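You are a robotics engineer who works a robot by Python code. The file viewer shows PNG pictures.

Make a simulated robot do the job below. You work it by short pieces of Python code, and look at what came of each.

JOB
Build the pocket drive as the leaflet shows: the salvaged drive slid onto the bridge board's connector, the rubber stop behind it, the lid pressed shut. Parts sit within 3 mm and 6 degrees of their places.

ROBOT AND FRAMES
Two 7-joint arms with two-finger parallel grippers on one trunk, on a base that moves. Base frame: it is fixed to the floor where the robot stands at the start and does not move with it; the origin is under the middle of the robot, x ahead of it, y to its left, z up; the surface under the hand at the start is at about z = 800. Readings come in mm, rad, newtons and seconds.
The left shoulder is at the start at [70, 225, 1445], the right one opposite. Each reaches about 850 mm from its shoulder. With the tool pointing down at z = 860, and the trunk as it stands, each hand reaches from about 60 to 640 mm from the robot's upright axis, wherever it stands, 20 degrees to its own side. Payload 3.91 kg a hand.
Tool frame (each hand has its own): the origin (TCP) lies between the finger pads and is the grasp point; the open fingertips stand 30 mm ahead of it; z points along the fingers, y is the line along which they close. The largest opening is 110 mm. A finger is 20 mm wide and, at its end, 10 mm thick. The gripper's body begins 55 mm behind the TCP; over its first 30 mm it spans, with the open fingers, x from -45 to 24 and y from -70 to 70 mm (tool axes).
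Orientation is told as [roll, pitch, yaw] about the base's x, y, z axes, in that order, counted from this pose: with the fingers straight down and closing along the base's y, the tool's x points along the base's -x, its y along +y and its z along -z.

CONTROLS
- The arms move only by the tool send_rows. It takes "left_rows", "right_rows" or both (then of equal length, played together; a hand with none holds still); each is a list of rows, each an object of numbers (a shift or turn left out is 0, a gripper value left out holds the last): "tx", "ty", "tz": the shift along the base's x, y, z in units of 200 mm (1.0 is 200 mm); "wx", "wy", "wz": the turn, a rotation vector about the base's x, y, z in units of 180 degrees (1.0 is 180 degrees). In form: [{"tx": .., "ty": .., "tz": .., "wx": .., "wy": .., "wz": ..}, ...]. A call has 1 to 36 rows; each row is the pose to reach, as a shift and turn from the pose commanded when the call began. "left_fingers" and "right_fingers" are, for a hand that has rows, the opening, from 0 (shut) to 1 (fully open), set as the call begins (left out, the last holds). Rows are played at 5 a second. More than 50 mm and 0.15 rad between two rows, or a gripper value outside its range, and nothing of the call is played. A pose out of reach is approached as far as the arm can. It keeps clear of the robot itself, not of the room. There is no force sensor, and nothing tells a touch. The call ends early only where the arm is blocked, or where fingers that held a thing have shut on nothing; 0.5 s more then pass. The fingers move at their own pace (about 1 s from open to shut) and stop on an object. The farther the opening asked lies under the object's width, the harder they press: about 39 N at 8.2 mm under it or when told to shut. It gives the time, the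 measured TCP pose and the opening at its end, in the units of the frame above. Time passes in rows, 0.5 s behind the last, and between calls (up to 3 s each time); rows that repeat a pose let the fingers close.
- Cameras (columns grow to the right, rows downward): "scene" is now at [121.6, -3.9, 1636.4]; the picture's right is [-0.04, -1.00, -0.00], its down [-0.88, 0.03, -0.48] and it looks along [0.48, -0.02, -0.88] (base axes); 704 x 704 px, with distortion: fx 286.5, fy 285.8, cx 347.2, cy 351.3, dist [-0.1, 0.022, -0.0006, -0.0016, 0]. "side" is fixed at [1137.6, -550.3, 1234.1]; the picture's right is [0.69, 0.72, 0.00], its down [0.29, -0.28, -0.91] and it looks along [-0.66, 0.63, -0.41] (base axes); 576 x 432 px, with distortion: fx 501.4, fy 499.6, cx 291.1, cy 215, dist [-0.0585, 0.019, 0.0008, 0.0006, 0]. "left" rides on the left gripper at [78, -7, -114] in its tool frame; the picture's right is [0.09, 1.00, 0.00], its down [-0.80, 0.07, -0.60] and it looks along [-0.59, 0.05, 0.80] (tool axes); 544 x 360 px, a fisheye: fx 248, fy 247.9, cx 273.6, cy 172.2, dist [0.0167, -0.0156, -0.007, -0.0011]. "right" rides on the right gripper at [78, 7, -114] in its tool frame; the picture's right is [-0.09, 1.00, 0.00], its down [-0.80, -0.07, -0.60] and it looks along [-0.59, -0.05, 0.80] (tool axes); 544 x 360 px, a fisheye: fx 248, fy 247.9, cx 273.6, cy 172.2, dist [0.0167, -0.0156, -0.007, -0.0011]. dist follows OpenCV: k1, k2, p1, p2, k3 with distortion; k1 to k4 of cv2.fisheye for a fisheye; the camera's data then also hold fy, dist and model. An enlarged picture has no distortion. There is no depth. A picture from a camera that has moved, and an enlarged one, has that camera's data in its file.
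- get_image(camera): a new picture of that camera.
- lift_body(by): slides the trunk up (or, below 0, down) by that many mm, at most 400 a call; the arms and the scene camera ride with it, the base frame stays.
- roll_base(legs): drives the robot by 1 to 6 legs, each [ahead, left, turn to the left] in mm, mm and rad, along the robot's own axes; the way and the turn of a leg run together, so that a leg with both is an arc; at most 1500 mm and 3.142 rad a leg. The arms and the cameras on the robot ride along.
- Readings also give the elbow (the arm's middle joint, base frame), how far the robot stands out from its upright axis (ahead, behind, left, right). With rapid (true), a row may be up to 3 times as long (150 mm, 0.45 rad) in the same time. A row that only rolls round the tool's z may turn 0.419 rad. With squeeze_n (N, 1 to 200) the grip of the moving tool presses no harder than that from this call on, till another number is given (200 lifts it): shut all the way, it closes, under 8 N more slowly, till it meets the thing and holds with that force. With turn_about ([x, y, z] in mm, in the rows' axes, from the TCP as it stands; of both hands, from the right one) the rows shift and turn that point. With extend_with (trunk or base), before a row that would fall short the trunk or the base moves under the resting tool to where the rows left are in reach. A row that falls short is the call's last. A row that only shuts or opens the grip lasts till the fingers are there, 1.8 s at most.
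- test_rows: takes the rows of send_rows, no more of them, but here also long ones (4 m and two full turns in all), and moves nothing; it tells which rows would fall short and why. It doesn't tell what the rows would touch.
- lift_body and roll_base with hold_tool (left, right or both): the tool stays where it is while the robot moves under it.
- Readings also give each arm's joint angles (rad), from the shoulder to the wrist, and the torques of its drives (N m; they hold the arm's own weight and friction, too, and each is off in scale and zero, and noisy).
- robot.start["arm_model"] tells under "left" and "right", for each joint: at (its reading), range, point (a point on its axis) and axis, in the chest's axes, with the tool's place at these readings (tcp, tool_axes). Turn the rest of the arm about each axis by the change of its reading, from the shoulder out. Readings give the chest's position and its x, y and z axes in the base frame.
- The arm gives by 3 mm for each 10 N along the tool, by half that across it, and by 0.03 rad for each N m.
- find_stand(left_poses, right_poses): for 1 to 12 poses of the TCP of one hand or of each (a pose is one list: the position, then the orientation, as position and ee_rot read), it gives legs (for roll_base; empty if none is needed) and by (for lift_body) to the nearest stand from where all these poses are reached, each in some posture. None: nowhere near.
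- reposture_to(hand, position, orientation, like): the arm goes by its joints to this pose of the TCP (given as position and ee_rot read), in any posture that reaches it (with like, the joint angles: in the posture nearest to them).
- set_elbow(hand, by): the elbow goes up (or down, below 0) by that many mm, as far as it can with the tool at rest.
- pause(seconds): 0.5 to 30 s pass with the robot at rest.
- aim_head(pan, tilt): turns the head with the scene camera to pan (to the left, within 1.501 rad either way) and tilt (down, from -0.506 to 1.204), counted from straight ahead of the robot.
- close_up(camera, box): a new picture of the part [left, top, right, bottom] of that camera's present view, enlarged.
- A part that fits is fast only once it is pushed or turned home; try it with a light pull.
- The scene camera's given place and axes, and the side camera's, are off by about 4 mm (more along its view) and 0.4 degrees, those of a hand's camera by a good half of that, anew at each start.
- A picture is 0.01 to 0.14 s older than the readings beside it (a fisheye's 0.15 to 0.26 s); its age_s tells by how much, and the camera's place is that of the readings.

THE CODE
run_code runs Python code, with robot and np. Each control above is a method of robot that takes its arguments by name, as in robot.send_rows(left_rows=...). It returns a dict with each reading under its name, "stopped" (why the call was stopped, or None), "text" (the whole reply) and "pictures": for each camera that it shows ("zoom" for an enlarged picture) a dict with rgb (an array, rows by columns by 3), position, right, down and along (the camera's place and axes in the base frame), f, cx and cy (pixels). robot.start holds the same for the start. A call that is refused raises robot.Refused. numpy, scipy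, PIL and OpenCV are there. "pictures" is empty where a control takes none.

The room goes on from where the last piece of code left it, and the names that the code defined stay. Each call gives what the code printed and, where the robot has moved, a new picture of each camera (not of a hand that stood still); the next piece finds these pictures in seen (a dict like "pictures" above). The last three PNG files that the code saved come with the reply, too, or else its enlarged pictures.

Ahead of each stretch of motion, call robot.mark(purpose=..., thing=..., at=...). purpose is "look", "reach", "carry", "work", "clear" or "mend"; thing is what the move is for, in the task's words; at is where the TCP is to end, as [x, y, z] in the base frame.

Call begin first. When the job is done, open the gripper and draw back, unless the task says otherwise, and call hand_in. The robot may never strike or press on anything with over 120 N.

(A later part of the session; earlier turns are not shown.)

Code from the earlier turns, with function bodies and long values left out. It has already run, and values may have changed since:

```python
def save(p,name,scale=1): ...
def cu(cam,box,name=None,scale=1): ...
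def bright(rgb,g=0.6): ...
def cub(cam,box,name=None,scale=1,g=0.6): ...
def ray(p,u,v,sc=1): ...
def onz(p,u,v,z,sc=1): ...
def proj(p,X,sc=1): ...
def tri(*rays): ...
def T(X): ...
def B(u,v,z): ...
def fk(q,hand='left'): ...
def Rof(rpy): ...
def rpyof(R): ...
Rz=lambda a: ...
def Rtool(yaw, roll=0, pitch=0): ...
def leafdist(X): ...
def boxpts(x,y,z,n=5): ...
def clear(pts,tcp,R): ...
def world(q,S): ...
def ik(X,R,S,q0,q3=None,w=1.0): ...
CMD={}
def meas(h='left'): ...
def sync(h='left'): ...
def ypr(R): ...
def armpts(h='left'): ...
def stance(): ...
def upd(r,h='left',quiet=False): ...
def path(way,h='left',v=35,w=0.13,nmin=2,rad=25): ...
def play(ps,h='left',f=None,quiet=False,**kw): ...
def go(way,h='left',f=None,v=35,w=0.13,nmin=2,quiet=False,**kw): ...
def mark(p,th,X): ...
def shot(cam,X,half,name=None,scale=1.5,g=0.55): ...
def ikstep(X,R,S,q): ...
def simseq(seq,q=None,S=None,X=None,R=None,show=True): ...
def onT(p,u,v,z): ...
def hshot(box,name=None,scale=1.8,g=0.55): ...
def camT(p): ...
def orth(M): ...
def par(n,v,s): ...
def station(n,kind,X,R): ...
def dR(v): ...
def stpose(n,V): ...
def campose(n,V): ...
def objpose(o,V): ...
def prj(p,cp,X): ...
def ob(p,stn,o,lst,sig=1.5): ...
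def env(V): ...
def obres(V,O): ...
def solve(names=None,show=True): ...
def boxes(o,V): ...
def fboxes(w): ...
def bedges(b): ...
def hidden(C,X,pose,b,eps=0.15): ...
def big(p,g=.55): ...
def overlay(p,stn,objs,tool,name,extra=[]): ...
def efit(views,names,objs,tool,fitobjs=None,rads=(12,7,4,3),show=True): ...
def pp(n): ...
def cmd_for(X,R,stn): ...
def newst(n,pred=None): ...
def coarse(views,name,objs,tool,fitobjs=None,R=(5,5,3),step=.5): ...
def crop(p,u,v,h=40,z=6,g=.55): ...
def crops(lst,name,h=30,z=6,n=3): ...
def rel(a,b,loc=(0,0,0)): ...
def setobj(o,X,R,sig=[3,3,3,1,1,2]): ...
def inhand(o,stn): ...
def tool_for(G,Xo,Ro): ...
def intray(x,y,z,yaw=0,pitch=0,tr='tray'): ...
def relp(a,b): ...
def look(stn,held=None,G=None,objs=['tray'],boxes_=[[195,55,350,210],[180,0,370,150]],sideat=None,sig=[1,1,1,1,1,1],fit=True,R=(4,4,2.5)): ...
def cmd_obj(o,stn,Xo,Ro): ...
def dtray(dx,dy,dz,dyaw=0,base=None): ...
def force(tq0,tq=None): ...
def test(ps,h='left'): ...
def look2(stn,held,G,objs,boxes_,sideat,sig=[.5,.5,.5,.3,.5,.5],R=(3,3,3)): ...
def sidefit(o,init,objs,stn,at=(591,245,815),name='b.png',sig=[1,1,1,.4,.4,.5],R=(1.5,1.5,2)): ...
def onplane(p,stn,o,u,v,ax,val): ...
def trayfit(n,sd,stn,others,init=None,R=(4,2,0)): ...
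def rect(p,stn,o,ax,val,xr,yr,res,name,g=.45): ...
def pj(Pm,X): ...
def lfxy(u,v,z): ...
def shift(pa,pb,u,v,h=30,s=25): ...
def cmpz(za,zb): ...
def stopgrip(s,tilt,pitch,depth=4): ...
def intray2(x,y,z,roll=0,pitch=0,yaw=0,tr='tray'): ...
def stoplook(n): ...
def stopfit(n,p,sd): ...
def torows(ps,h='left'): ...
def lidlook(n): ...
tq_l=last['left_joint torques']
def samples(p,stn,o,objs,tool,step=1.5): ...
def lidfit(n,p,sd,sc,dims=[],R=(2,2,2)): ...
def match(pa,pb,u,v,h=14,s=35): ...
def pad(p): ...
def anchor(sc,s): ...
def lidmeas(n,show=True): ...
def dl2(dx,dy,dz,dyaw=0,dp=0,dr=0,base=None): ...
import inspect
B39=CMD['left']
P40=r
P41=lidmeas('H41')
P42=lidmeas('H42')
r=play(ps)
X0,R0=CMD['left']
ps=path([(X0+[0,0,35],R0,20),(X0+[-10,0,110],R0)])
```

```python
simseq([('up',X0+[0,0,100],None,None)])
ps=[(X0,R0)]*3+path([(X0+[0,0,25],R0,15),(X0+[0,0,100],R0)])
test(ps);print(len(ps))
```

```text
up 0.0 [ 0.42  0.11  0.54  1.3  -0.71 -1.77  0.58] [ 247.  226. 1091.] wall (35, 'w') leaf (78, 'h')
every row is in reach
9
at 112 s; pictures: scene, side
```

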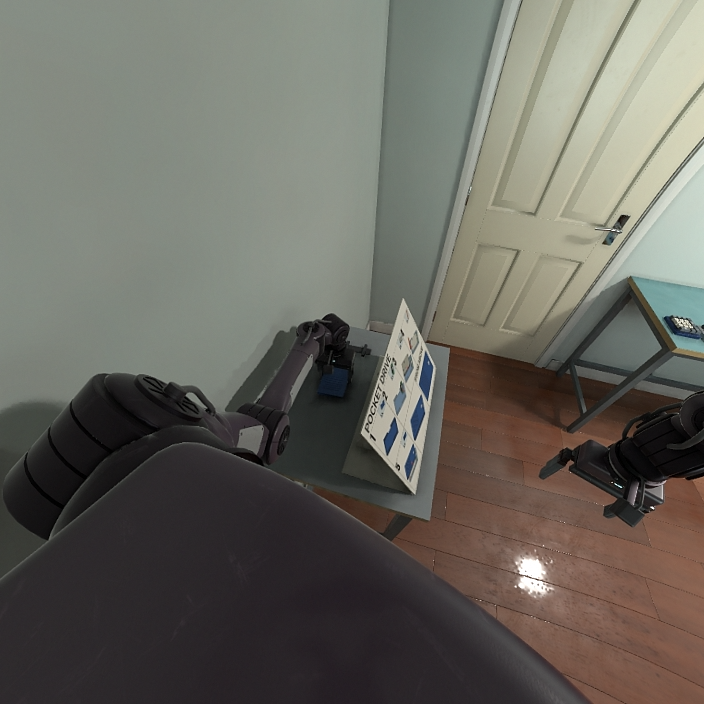

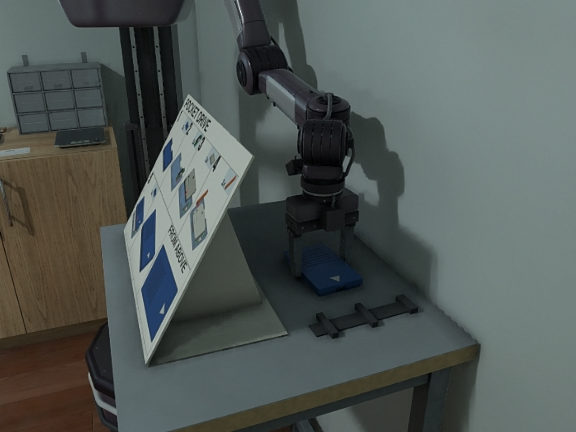

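```python
mark('clear','pocket drive',X0+[0,0,100])
r=play([(X0,R0)],f=108,quiet=True)
w=[v for k,v in r.items() if 'left' in k and 'open' in k];print(w)
assert not w or w[0]>95
r=play(path([(X0+[0,0,25],R0,18),(X0+[0,0,100],R0)]))
Xc=np.array([592.3,245.9,808])
sdF=shot('side',Xc,45,'a.png',1,.6) if False else None
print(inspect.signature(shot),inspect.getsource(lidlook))
```

```text
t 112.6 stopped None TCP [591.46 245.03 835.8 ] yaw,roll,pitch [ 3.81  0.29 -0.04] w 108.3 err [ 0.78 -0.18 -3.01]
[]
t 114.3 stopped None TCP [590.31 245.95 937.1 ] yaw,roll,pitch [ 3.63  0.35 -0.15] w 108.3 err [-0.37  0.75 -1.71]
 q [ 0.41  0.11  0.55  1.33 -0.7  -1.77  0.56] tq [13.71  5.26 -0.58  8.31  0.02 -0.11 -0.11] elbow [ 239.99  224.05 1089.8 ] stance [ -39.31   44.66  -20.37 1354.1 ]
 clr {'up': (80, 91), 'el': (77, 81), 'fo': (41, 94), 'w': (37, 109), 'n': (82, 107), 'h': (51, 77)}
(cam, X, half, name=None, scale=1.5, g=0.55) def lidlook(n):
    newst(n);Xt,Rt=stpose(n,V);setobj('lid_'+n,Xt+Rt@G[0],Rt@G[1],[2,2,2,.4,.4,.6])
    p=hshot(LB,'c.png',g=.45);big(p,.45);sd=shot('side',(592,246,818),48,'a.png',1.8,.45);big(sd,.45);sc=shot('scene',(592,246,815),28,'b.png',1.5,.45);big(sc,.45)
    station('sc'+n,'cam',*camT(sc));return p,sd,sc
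at 114 s; pictures: scene, left, side
```

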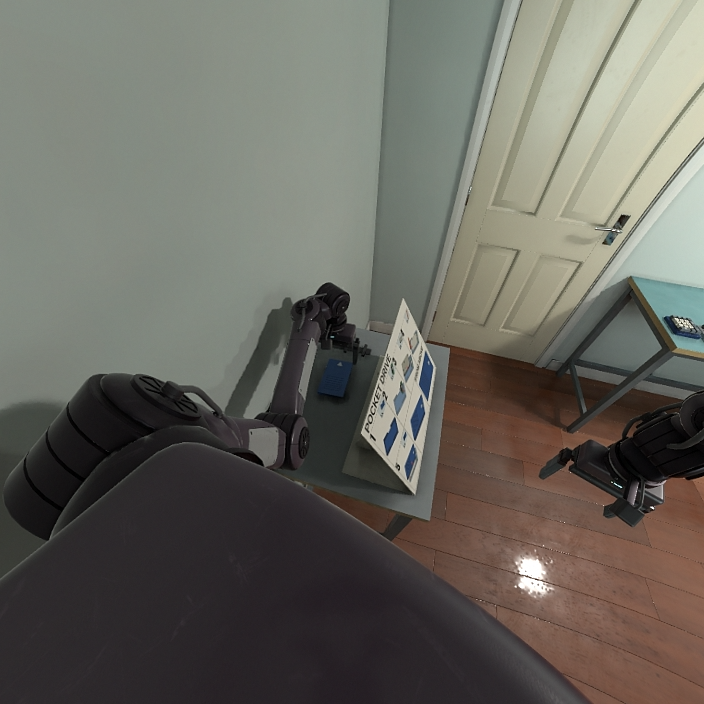

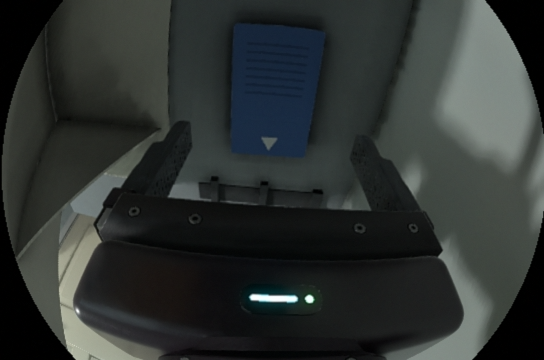

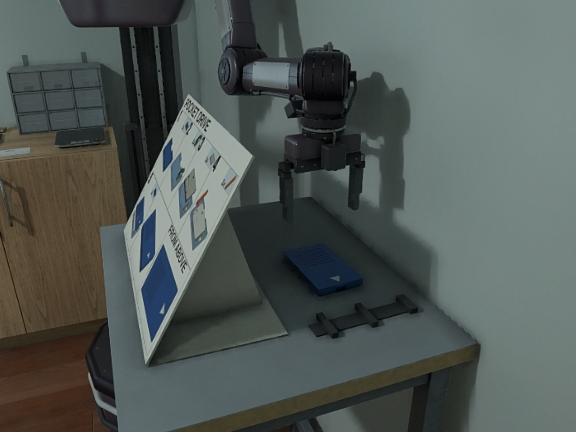

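```python
sdF=shot('side',(592,246,818),48,'a.png',1.8,.45);big(sdF,.45)
for nm,(u,v) in dict(arrow=(725,555),cnear=(510,695),cfar=(545,197),cleft=(128,287),cright=(975,567),tray=(510,750),usb=(765,670)).items():
    print(nm,shift(P41[1],sdF,u,v,14,12))
z=robot.close_up(camera='scene',box=[300,330,460,490])['pictures']['zoom']['rgb']
from PIL import Image
Image.fromarray((255*(z/255.)**.6).astype(np.uint8)).resize((1000,1000),Image.LANCZOS).save('b.png')
z=robot.close_up(camera='side',box=[115,170,235,330])['pictures']['zoom']['rgb']
im=Image.fromarray((255*(z/255.)**.6).astype(np.uint8));im.resize((im.width*2,im.height*2),Image.LANCZOS).save('c.png')
```

```text
arrow [-1.6 -5.4]
cnear [-1.2 -6.2]
cfar [ 0.  -5.2]
cleft [-0.6 -5.6]
cright [-2.4 -5.2]
tray [-2.4 -5.8]
usb [-1.6 -5.6]
at 114 s; pictures: a.png, b.png, c.png
```

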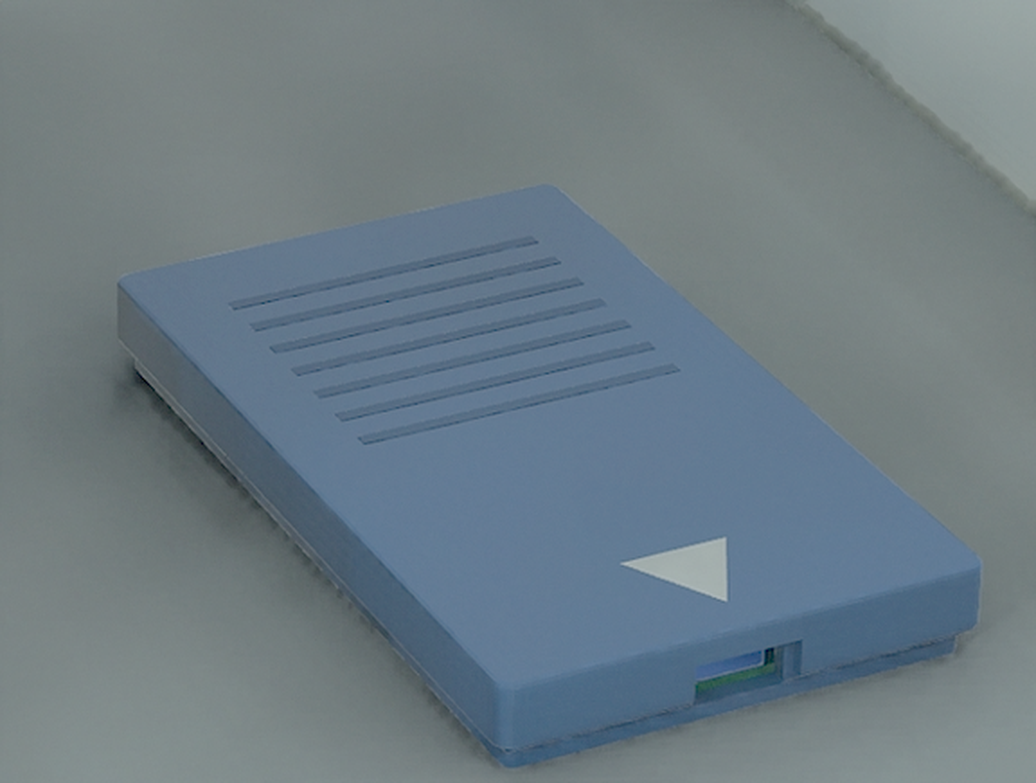

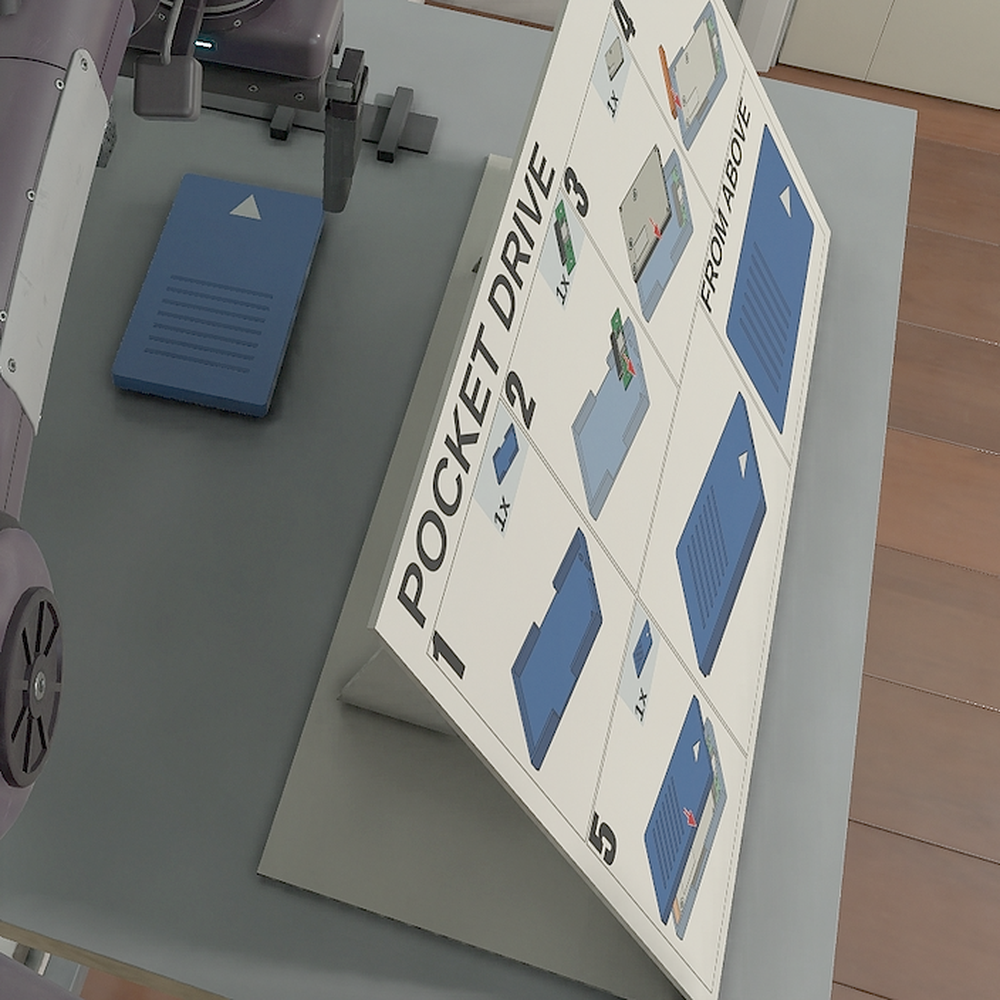

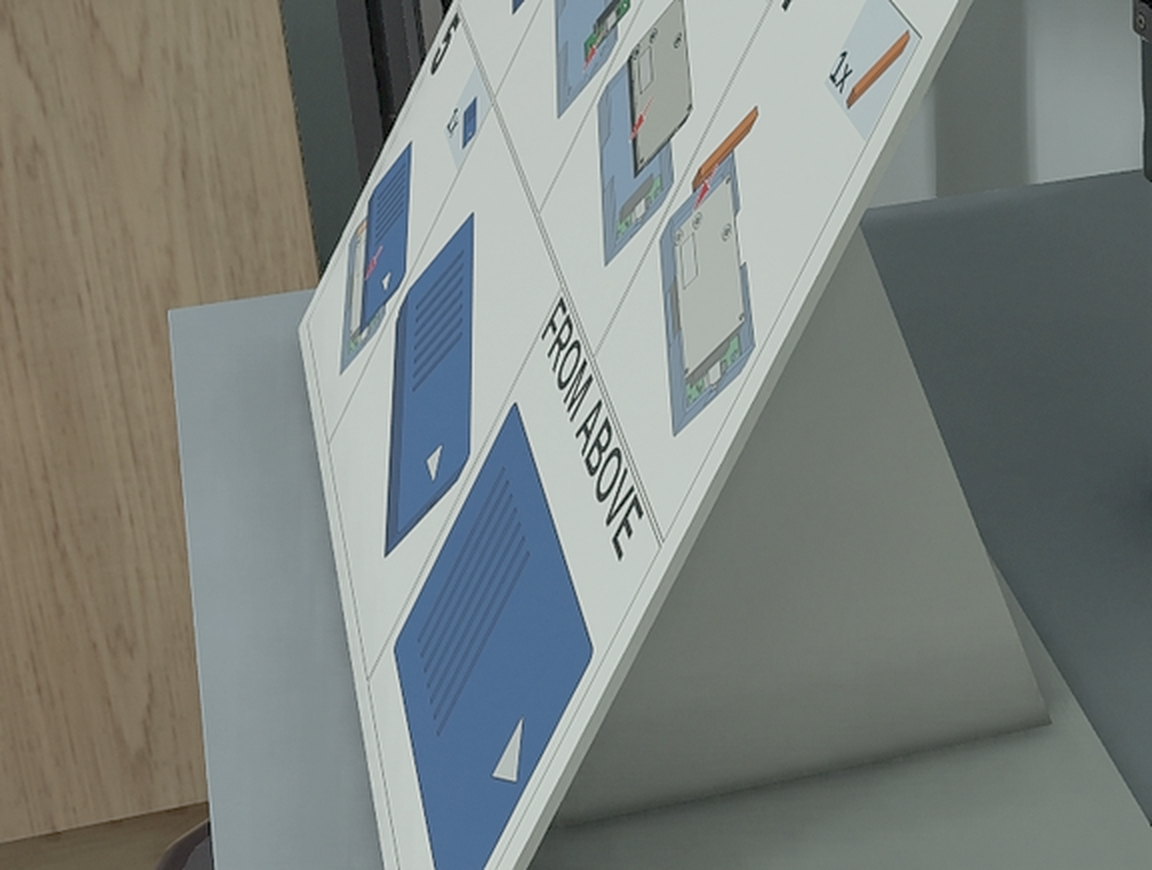

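Request:
hand_in()

```text
Handed in.
```

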